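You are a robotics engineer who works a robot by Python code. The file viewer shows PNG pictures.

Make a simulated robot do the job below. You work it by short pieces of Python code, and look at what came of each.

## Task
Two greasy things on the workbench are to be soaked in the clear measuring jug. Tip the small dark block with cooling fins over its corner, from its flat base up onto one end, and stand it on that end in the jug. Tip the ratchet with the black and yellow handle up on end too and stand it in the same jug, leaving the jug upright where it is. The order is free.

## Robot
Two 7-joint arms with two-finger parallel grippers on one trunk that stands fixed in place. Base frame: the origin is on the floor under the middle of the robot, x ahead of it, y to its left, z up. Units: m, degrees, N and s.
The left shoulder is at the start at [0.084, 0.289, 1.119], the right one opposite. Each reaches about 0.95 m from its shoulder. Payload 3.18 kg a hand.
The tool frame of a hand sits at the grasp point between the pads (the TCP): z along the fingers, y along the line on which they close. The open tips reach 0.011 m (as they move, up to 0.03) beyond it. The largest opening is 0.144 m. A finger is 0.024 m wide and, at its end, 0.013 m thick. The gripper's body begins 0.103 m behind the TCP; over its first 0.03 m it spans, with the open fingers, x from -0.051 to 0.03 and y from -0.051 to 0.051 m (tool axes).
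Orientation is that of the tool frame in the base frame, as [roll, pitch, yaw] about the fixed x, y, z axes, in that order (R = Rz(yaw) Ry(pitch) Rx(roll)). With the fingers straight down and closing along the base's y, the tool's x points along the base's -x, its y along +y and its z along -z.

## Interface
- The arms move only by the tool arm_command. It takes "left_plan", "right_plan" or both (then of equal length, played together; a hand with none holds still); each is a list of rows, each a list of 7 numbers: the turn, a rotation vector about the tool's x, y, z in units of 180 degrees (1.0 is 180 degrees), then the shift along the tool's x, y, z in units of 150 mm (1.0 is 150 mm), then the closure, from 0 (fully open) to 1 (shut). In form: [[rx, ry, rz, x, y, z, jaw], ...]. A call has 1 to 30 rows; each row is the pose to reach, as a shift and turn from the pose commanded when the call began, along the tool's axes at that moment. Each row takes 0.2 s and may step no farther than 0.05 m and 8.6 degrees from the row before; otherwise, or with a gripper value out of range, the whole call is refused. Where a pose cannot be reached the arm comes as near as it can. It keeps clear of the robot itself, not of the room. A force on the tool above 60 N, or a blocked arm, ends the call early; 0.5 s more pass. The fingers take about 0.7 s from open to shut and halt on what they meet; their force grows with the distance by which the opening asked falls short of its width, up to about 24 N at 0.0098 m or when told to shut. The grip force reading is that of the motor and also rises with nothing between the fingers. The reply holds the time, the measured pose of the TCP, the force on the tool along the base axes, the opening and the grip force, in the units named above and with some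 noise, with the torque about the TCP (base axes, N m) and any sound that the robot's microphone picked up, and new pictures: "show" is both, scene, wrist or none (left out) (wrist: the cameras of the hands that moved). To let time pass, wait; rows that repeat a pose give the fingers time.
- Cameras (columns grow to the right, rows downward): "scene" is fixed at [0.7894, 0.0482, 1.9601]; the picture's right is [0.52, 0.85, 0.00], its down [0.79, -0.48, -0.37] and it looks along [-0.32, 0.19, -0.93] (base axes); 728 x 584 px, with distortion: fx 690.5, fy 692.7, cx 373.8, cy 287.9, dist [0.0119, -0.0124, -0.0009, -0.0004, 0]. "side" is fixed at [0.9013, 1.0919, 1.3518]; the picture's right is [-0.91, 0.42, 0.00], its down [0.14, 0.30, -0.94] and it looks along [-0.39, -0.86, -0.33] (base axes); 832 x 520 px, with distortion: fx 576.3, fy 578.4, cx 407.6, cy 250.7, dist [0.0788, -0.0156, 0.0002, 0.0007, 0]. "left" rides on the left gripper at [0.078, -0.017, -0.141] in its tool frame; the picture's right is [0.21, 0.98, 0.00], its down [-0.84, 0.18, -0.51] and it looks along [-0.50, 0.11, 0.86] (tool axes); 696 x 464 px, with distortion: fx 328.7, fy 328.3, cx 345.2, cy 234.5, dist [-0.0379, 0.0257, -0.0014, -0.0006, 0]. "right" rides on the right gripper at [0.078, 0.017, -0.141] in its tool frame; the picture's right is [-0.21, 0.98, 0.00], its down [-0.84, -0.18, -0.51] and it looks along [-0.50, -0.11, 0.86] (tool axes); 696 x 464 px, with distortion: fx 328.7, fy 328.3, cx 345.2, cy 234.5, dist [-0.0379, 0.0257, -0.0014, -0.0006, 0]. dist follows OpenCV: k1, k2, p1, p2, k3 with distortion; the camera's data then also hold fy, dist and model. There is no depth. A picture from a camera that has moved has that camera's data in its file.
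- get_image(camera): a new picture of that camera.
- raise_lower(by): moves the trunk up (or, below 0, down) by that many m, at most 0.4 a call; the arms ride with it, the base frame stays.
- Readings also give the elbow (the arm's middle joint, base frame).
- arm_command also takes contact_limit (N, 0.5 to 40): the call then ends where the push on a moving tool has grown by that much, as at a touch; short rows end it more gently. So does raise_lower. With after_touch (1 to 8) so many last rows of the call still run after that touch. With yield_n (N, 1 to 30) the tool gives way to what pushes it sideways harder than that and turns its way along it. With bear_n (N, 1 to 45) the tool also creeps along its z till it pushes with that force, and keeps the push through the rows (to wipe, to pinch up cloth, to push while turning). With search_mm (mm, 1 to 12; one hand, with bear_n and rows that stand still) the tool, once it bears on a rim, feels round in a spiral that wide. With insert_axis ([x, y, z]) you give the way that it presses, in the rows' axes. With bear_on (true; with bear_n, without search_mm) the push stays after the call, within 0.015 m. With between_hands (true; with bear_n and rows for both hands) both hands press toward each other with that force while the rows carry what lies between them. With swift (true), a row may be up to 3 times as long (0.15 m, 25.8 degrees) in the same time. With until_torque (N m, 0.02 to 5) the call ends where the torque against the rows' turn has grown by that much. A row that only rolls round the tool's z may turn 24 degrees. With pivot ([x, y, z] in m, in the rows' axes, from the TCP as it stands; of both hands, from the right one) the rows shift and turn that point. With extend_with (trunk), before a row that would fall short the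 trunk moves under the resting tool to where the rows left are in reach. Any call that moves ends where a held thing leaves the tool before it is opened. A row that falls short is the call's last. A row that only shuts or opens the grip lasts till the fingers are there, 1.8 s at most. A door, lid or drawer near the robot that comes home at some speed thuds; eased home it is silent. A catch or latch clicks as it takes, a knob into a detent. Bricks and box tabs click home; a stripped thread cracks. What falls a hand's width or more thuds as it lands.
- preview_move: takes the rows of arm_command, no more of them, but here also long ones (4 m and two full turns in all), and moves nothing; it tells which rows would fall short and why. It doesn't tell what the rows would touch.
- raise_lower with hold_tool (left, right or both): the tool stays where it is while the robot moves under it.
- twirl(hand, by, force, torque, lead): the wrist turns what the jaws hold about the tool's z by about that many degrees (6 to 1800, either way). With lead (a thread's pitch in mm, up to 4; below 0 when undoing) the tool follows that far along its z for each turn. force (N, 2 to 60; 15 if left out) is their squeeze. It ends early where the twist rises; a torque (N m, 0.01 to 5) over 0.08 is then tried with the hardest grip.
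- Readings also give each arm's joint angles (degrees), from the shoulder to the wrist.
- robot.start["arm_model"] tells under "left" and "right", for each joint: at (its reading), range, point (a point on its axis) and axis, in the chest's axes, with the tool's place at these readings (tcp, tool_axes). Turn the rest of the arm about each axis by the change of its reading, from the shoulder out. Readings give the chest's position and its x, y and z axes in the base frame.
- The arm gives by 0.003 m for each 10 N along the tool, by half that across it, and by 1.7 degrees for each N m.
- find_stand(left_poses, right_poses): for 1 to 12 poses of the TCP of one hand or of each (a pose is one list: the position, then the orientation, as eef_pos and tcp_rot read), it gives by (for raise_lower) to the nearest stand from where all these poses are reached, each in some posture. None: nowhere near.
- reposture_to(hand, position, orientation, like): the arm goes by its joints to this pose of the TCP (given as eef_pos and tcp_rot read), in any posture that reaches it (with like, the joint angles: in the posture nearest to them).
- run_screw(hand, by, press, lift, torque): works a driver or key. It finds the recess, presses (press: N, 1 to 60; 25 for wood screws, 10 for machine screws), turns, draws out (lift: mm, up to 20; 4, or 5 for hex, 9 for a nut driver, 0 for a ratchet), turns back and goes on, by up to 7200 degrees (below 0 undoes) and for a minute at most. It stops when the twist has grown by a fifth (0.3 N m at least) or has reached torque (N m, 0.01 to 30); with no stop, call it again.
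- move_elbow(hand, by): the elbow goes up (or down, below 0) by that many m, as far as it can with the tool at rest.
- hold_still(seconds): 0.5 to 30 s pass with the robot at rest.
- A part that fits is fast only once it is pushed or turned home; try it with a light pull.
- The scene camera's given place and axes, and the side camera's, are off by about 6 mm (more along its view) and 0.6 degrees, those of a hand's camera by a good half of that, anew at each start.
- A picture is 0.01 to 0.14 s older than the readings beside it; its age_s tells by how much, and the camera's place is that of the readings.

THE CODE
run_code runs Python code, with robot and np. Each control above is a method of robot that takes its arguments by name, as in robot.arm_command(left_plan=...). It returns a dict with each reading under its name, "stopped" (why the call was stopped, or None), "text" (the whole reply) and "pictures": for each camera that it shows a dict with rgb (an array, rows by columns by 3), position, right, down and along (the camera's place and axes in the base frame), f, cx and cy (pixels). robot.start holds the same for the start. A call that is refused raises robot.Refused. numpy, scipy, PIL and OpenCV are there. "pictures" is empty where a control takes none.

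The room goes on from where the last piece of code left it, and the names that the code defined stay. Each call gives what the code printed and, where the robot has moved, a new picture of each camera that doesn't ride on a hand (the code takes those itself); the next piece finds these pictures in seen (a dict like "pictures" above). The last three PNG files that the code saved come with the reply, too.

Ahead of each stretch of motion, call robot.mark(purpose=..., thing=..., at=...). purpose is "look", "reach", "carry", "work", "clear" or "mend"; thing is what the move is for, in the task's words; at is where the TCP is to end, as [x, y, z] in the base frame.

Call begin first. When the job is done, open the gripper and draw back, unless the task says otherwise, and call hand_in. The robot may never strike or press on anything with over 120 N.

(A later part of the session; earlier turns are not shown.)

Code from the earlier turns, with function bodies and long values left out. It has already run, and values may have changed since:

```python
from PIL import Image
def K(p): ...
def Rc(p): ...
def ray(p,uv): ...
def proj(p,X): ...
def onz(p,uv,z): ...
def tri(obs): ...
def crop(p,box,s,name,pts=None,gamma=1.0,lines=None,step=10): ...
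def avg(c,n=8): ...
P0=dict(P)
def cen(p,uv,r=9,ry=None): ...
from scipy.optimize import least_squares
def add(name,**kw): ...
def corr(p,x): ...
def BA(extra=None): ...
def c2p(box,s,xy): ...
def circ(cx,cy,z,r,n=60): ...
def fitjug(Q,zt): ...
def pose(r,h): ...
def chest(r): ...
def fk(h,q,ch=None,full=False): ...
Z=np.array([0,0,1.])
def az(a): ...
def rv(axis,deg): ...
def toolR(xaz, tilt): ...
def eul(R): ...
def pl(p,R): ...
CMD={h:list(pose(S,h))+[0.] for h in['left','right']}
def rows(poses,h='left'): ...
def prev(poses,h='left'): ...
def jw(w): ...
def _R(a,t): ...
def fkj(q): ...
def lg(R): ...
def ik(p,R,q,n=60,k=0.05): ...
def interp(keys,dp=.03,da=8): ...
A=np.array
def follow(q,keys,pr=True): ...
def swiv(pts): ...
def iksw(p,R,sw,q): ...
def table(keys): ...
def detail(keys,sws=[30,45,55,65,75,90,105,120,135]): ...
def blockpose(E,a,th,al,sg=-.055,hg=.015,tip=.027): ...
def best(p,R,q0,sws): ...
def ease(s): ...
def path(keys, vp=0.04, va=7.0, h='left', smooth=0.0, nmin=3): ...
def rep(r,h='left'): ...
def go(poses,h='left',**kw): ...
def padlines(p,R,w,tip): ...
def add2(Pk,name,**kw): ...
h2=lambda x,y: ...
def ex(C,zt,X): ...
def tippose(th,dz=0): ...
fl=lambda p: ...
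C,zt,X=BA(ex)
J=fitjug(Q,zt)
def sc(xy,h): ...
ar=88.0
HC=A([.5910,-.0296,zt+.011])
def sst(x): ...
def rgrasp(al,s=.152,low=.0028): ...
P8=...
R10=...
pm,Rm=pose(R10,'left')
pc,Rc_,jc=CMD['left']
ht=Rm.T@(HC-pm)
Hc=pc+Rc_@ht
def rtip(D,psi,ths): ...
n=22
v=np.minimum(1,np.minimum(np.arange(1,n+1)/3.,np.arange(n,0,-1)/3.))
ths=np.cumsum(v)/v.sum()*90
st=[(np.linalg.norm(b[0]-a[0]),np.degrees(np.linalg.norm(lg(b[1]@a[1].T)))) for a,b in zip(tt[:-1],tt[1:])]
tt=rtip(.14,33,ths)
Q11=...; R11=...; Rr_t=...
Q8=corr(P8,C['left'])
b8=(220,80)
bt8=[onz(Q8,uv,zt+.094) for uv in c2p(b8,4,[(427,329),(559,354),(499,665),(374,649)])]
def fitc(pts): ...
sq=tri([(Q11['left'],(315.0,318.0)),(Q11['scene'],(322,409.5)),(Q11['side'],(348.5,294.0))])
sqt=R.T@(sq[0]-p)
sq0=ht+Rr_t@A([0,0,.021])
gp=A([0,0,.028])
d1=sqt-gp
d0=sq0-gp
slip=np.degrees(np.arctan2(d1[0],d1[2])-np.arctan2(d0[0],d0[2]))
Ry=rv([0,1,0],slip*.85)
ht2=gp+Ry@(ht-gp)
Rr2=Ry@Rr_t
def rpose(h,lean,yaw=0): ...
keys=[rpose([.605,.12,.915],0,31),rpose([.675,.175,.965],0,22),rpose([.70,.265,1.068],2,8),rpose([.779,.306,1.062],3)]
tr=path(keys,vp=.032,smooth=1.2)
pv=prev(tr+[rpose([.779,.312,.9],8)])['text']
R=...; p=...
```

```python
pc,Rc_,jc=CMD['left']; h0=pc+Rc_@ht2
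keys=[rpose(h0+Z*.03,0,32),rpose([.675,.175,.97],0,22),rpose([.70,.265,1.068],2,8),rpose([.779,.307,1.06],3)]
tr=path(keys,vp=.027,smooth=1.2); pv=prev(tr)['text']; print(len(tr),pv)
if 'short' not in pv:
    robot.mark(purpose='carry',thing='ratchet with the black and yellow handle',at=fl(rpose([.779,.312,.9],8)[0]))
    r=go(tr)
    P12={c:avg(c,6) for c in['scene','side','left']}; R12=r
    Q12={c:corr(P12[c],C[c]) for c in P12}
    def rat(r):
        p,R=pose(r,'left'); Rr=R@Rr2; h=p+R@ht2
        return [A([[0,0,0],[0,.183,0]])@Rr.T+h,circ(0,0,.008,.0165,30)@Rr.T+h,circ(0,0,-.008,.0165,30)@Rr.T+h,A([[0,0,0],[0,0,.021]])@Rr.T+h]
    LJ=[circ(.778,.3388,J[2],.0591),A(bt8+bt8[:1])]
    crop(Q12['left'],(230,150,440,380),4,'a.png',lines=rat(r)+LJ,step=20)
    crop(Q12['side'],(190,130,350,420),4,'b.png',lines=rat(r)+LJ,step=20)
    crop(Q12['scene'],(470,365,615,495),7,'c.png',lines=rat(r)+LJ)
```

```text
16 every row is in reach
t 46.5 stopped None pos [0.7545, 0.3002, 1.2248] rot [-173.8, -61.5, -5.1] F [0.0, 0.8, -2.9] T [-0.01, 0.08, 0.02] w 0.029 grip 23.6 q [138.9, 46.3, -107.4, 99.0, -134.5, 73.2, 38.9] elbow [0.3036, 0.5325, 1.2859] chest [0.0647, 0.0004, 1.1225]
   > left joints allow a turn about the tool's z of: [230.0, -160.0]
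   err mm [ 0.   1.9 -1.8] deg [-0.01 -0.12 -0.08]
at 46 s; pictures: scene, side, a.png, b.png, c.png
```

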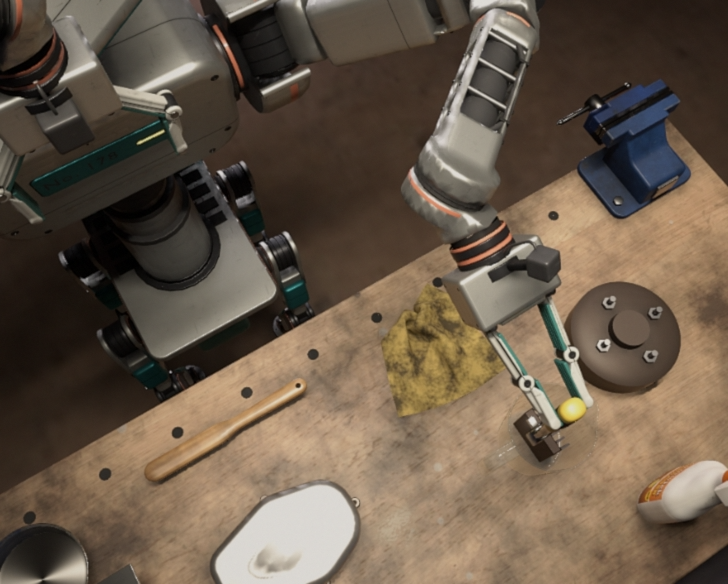

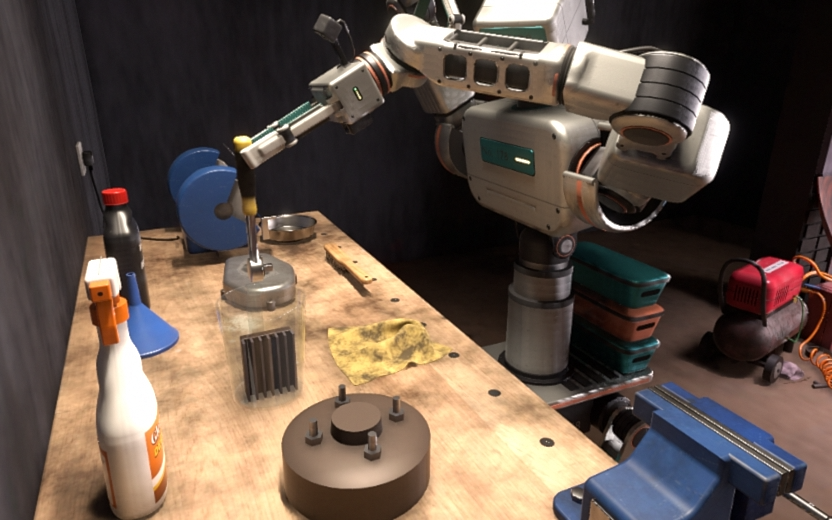

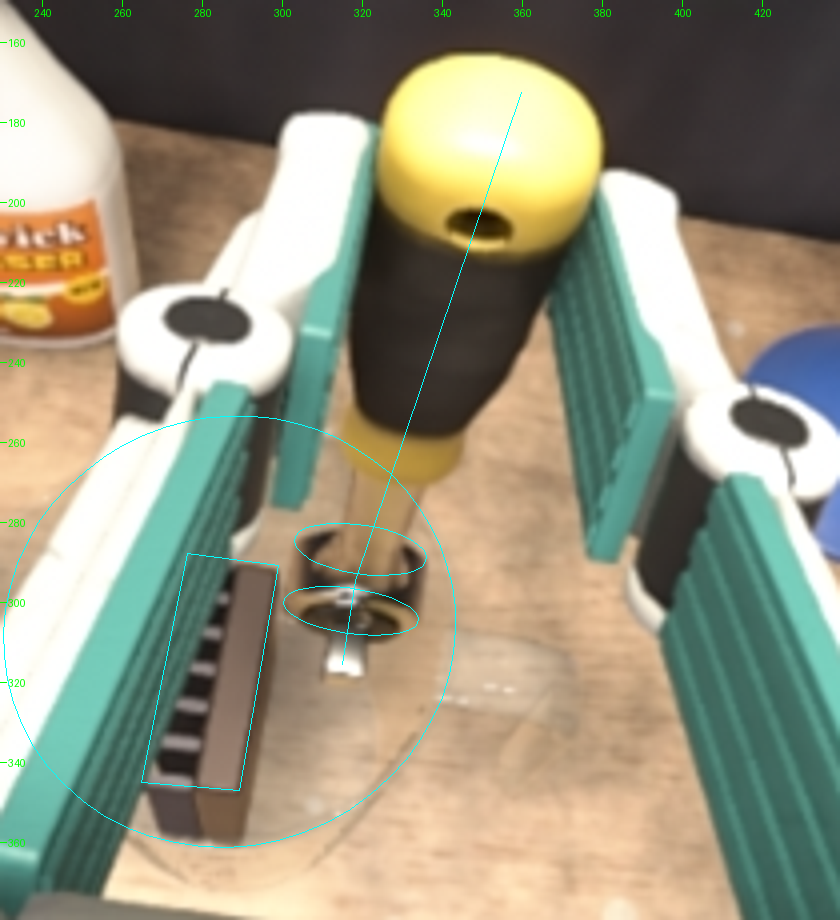

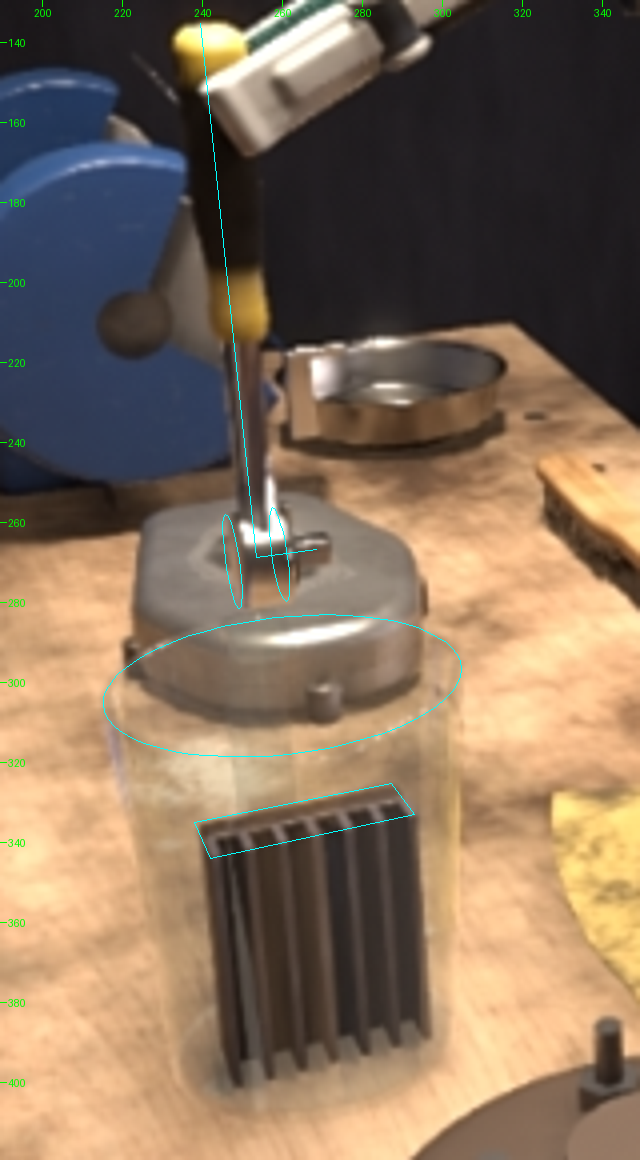

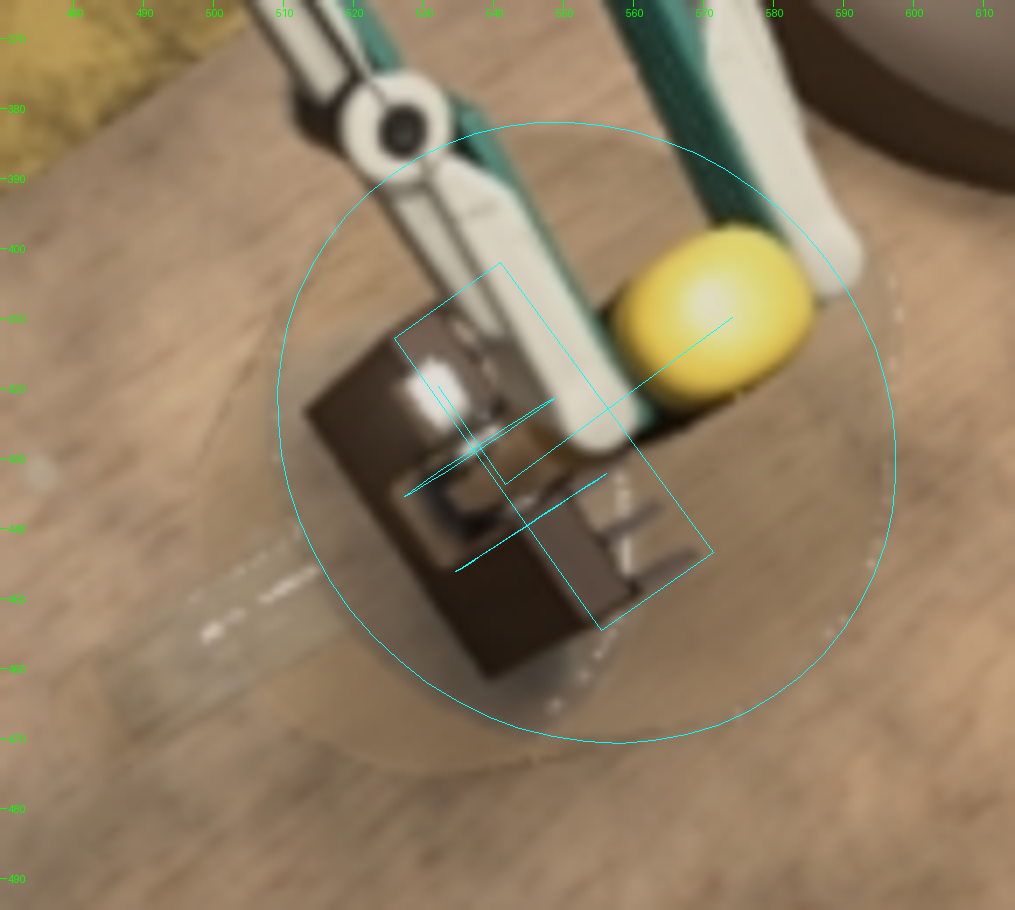

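```python
tr=path([rpose([.780,.3075,.975],4),rpose([.780,.311,.914],7.5)],vp=.017,smooth=1)
pv=prev(tr)['text']; print(len(tr),pv)
if 'short' not in pv:
    robot.mark(purpose='carry',thing='ratchet with the black and yellow handle',at=fl(rpose([.78,.312,.9],8.5)[0]))
    r=go(tr)
    p,R=pose(r,'left'); hh=p+R@ht2; print('head',hh)
    if not r['stopped'] and np.linalg.norm(A(r['left_wrist_force'])-A([0,0,-2.6]))<2.2:
        dy=float(np.clip(.3128-hh[1],-.002,.003))
        r=go([rpose([.780,.311+dy*min(1,(i+1)/3),z],7.5+min(1,(i+1)/3)) for i,z in enumerate([.910,.907,.9045,.9025,.901,.8995,.898,.8965])],contact_limit=2.5)
    p,R=pose(r,'left'); print('head',p+R@ht2)
    P13={c:avg(c,6) for c in['scene','side','left']}; R13=r
    Q13={c:corr(P13[c],C[c]) for c in P13}
    crop(Q13['left'],(130,130,450,420),3,'a.png',step=20)
    crop(Q13['side'],(190,230,350,420),5,'b.png',step=20)
    crop(Q13['scene'],(470,365,615,495),7,'c.png',lines=LJ)
```

```text
11 every row is in reach
t 49.1 stopped None pos [0.7547, 0.2893, 1.0783] rot [-165.2, -60.5, -12.4] F [0.5, 0.3, -3.2] T [-0.06, 0.05, 0.02] w 0.029 grip 23.7 q [127.2, 47.2, -112.9, 109.0, -154.5, 72.1, 54.4] elbow [0.3258, 0.5351, 1.2317] chest [0.0645, 0.0005, 1.1228]
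   > left joints allow a turn about the tool's z of: [250.0, -130.0]
   err mm [-0.8  0.  -1.1] deg [-0.24  0.23  0.15]
head [0.7785 0.3104 0.9127]
t 51.0 stopped stopped in row 7 (left hand): the force on the tool changed by as much as was asked; the commanded pose now lies on the row's line, as far along as the tool got pos [0.7546, 0.2891, 1.0667] rot [-163.1, -60.7, -14.4] F [0.5, 1.1, 1.6] T [-0.01, -0.1, 0.04] w 0.029 grip 23.7 q [126.0, 47.2, -113.4, 109.7, -157.5, 72.6, 55.6] elbow [0.3291, 0.5357, 1.2259] chest [0.0643, 0.0005, 1.1228]
   > left joints allow a turn about the tool's z of: [250.0, -130.0]
   > stopped in row 7 (left hand): the force on the tool changed by as much as was asked; the commanded pose now lies on the row's line, as far along as the tool got
   err mm [-0.9  0.3  5.2] deg [-0.29 -0.21 -0.02]
   RESYNC
head [0.7797 0.3129 0.9017]
at 51 s; pictures: scene, side, a.png, b.png, c.png
```

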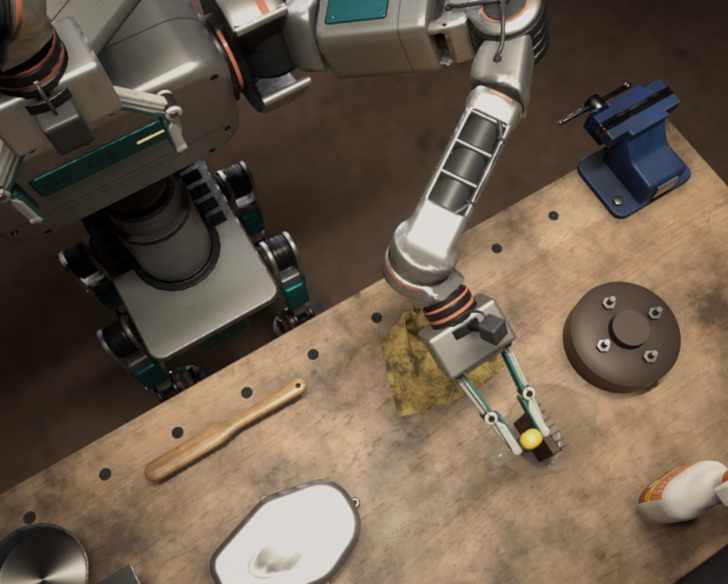

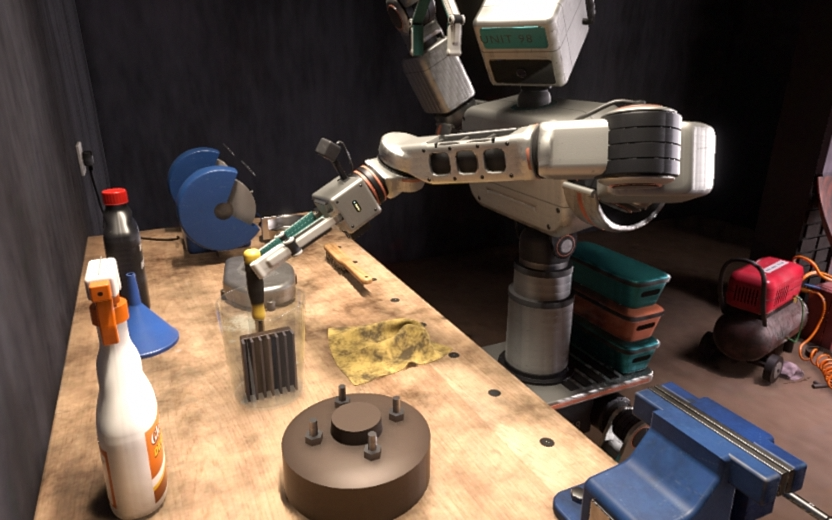

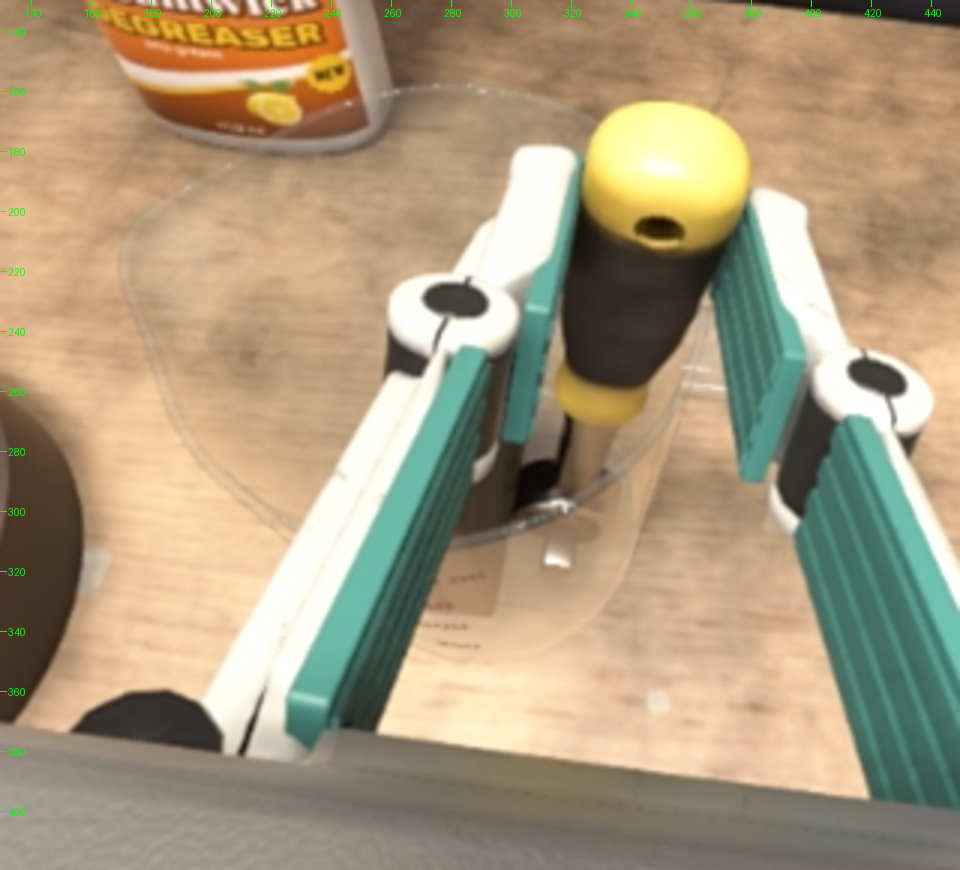

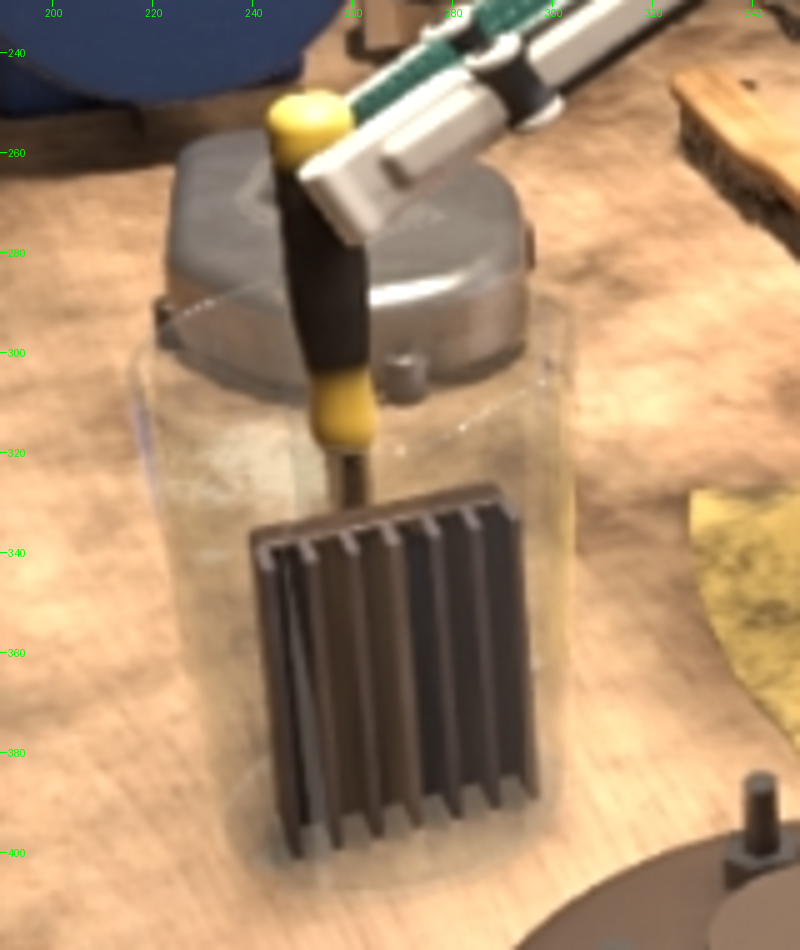

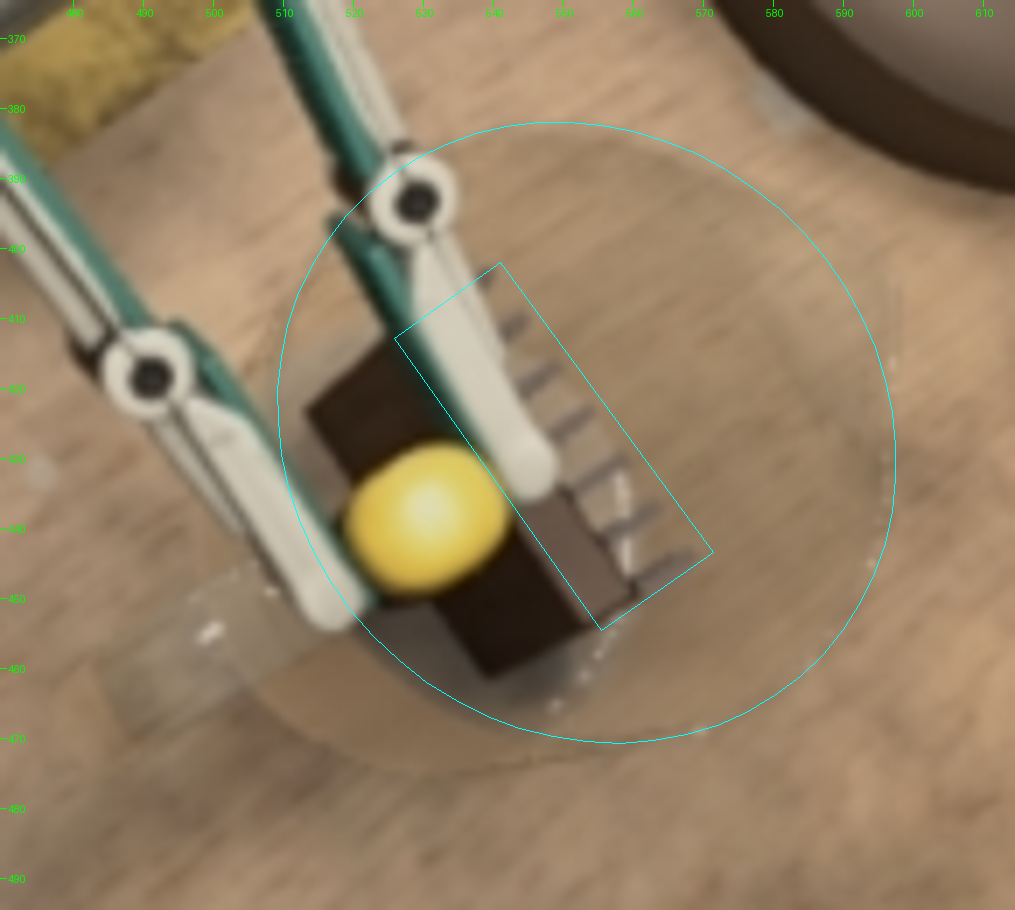

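```python
pc,Rc_,jc=CMD['left']
rel=[(pc,Rc_,jw(.034)),(pc,Rc_,jw(.05))]
sv=CMD['left']; CMD['left']=list(rel[-1])
back=pc-Rc_[:,2]*.13+A([0,.03,.02])
tr=rel+path([(pc-Rc_[:,2]*.05,Rc_,jw(.06)),(back,Rc_,jw(.1))],vp=.022,smooth=1)
CMD['left']=sv
pv=prev(tr)['text']; print(len(tr),pv)
if 'short' not in pv:
    robot.mark(purpose='clear',thing='ratchet with the black and yellow handle',at=fl(back))
    r=go(tr)
    P14={c:avg(c,6) for c in['scene','side','left']}; R14=r
    Q14={c:corr(P14[c],C[c]) for c in P14}
    crop(Q14['left'],(200,90,430,290),4,'a.png',step=20)
    crop(Q14['side'],(190,230,350,420),5,'b.png',step=20)
    crop(Q14['scene'],(470,365,615,495),7,'c.png',lines=LJ)
```

```text
11 every row is in reach
t 54.3 stopped None pos [0.641, 0.3097, 1.1474] rot [-162.6, -60.5, -15.1] F [0.0, -0.4, 0.2] T [0.0, -0.05, 0.01] w 0.1001 grip 0.0 q [141.2, 58.4, -111.3, 127.6, -149.6, 85.5, 46.2] elbow [0.2552, 0.5812, 1.2561] chest [0.0643, 0.0003, 1.1226]
   > left joints allow a turn about the tool's z of: [240.0, -140.0]
   err mm [ 0.9  0.2 -0.2] deg [ 0.29  0.13 -0.26]
at 54 s; pictures: scene, side, a.png, b.png, c.png
```

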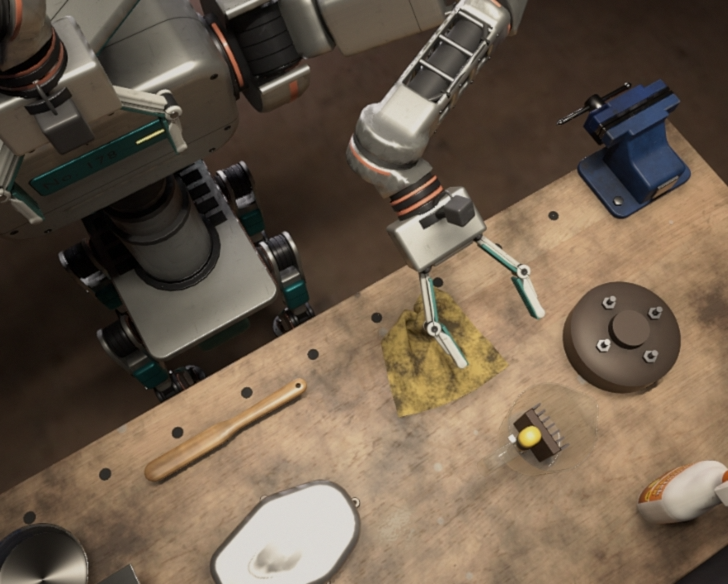

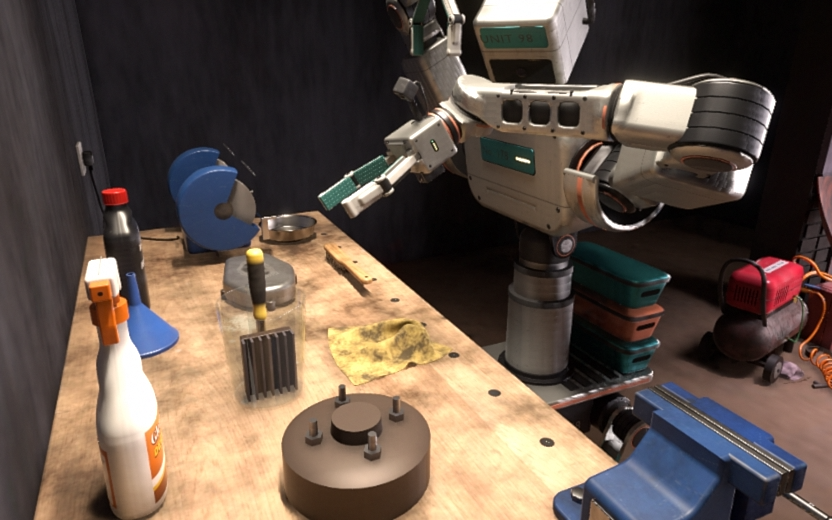

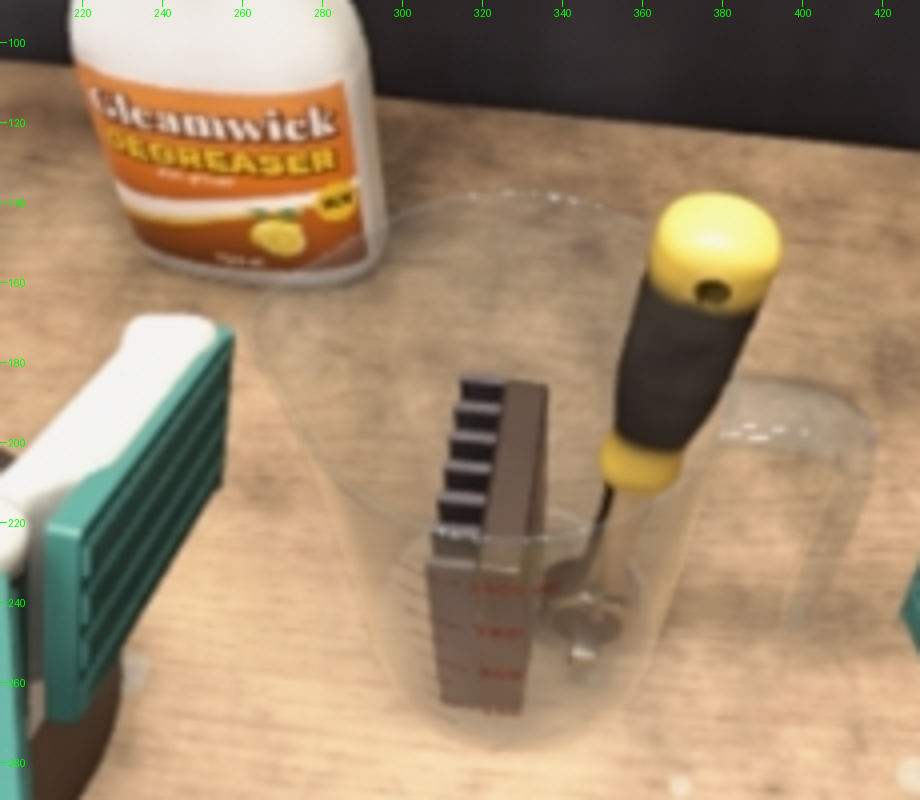

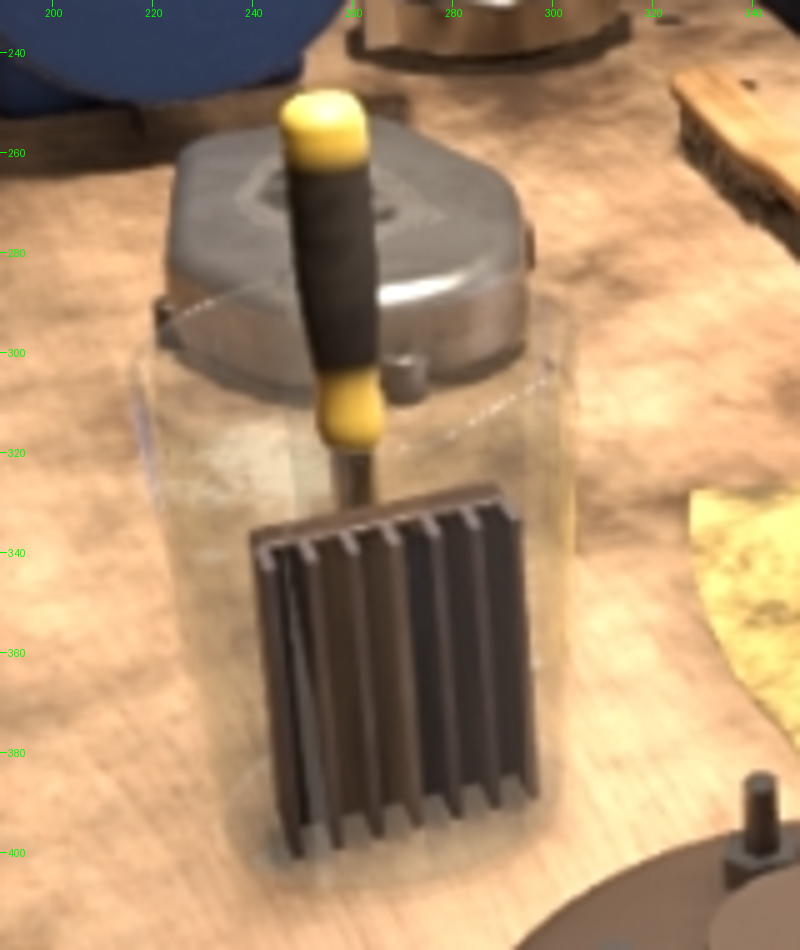

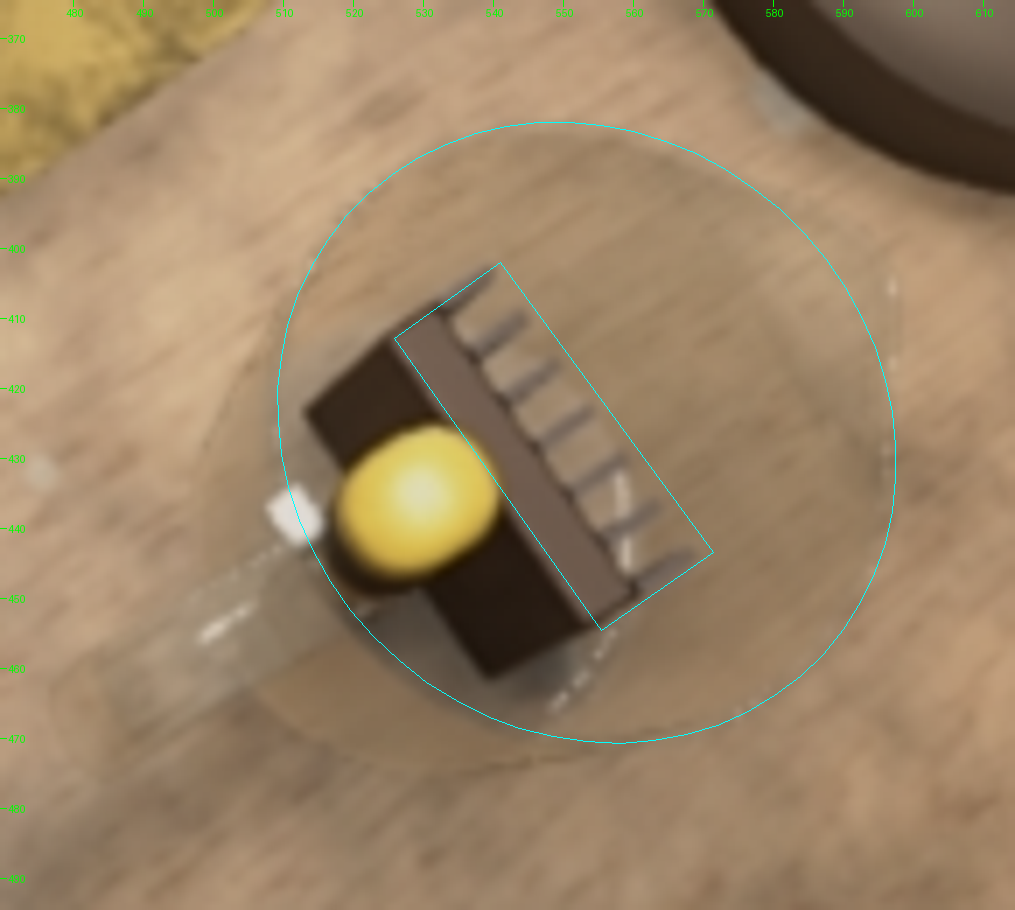

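```python
r=robot.hold_still(seconds=2); rep(r)
P15={c:avg(c,6) for c in['scene','side']}
def ycen(p,box):
    a=p['rgb'][box[1]:box[3],box[0]:box[2]].astype(float); m=(a[...,1]-a[...,2]>70)&(a[...,1]>.85*a[...,0]); yy,xx=np.nonzero(m); return (xx.mean()+box[0],yy.mean()+box[1])
print(ycen(P14['scene'],(505,415,555,460)),ycen(P15['scene'],(505,415,555,460)))
top=tri([(Q14['scene'],ycen(P15['scene'],(505,415,555,460))),(Q14['side'],(254.3,255))]); print(top)
d=top[0]-A([.777,.313,.9]); print('lean',np.degrees(np.arccos(d[2]/np.linalg.norm(d))))
df=np.abs(P15['scene']['rgb'].astype(float)-P0['scene']['rgb']); Image.fromarray(np.clip(df*3,0,255).astype(np.uint8)).save('a.png')
df=np.abs(P15['side']['rgb'].astype(float)-P0['side']['rgb']); Image.fromarray(np.clip(df*3,0,255).astype(np.uint8)).save('b.png')
```

```text
t 56.3 stopped None pos [0.641, 0.3099, 1.1475] rot [-162.6, -60.5, -15.0] F [-0.1, -0.2, 0.3] T [0.02, -0.02, 0.01] w 0.1001 grip 0.0 q [141.2, 58.4, -111.3, 127.6, -149.6, 85.5, 46.2] elbow [0.2552, 0.5812, 1.2561] chest [0.0643, 0.0003, 1.1227]
(np.float64(530.1061946902655), np.float64(434.853982300885)) (np.float64(530.0), np.float64(434.88546255506606))
(array([0.7733, 0.2911, 1.0724]), [0.0004, 0.0004])
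lean 7.328226984598216
at 56 s; pictures: scene, side, a.png, b.png
```

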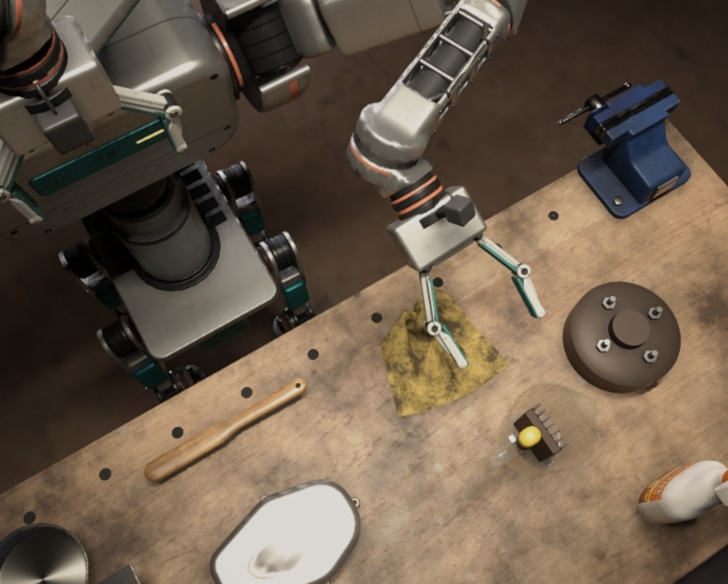

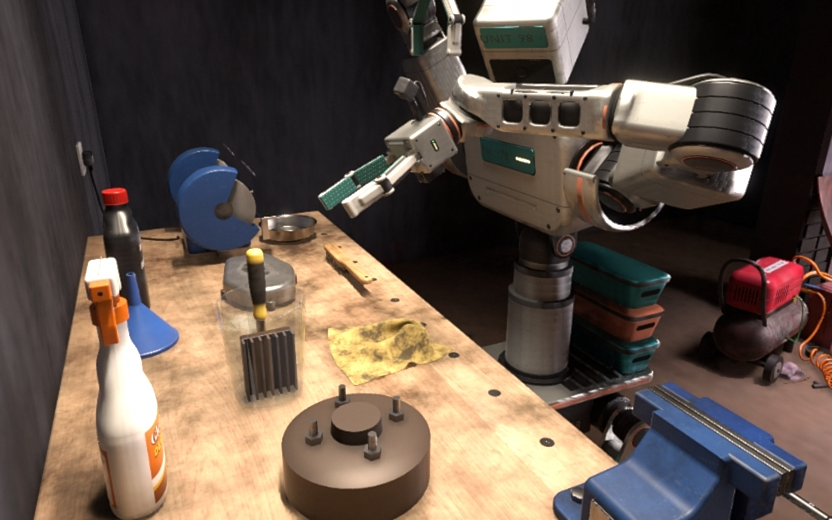

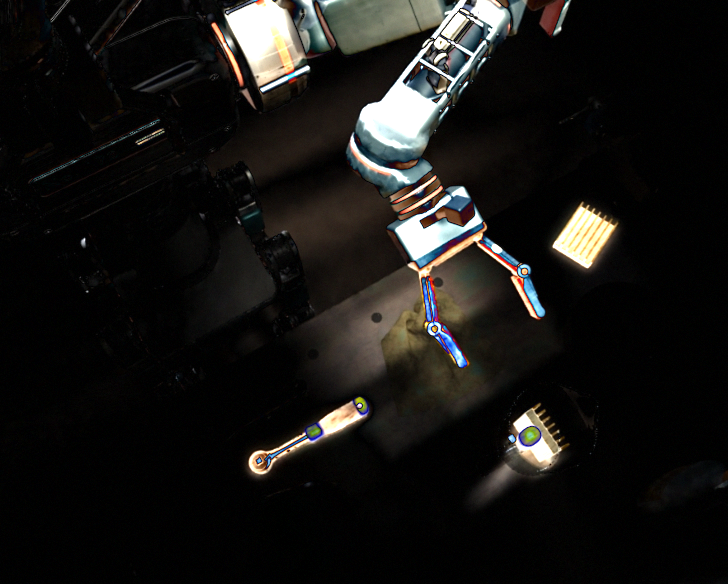

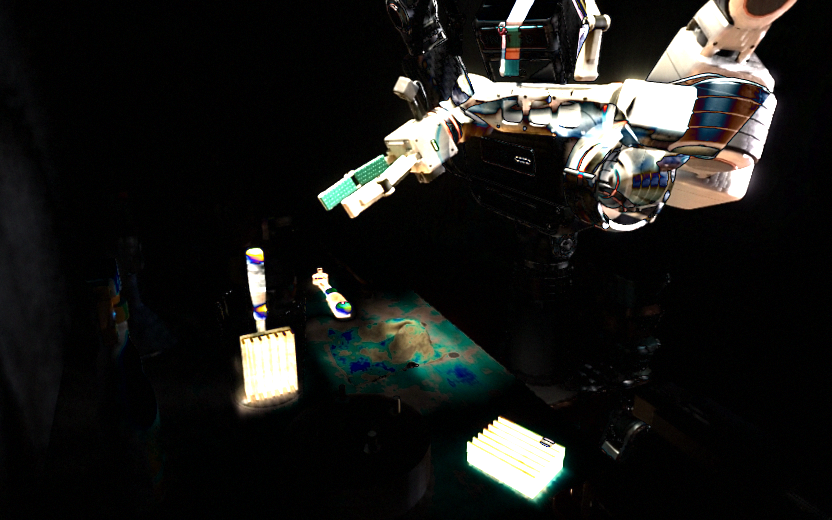

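Request:
hand_in()

```text
Handed in.
```

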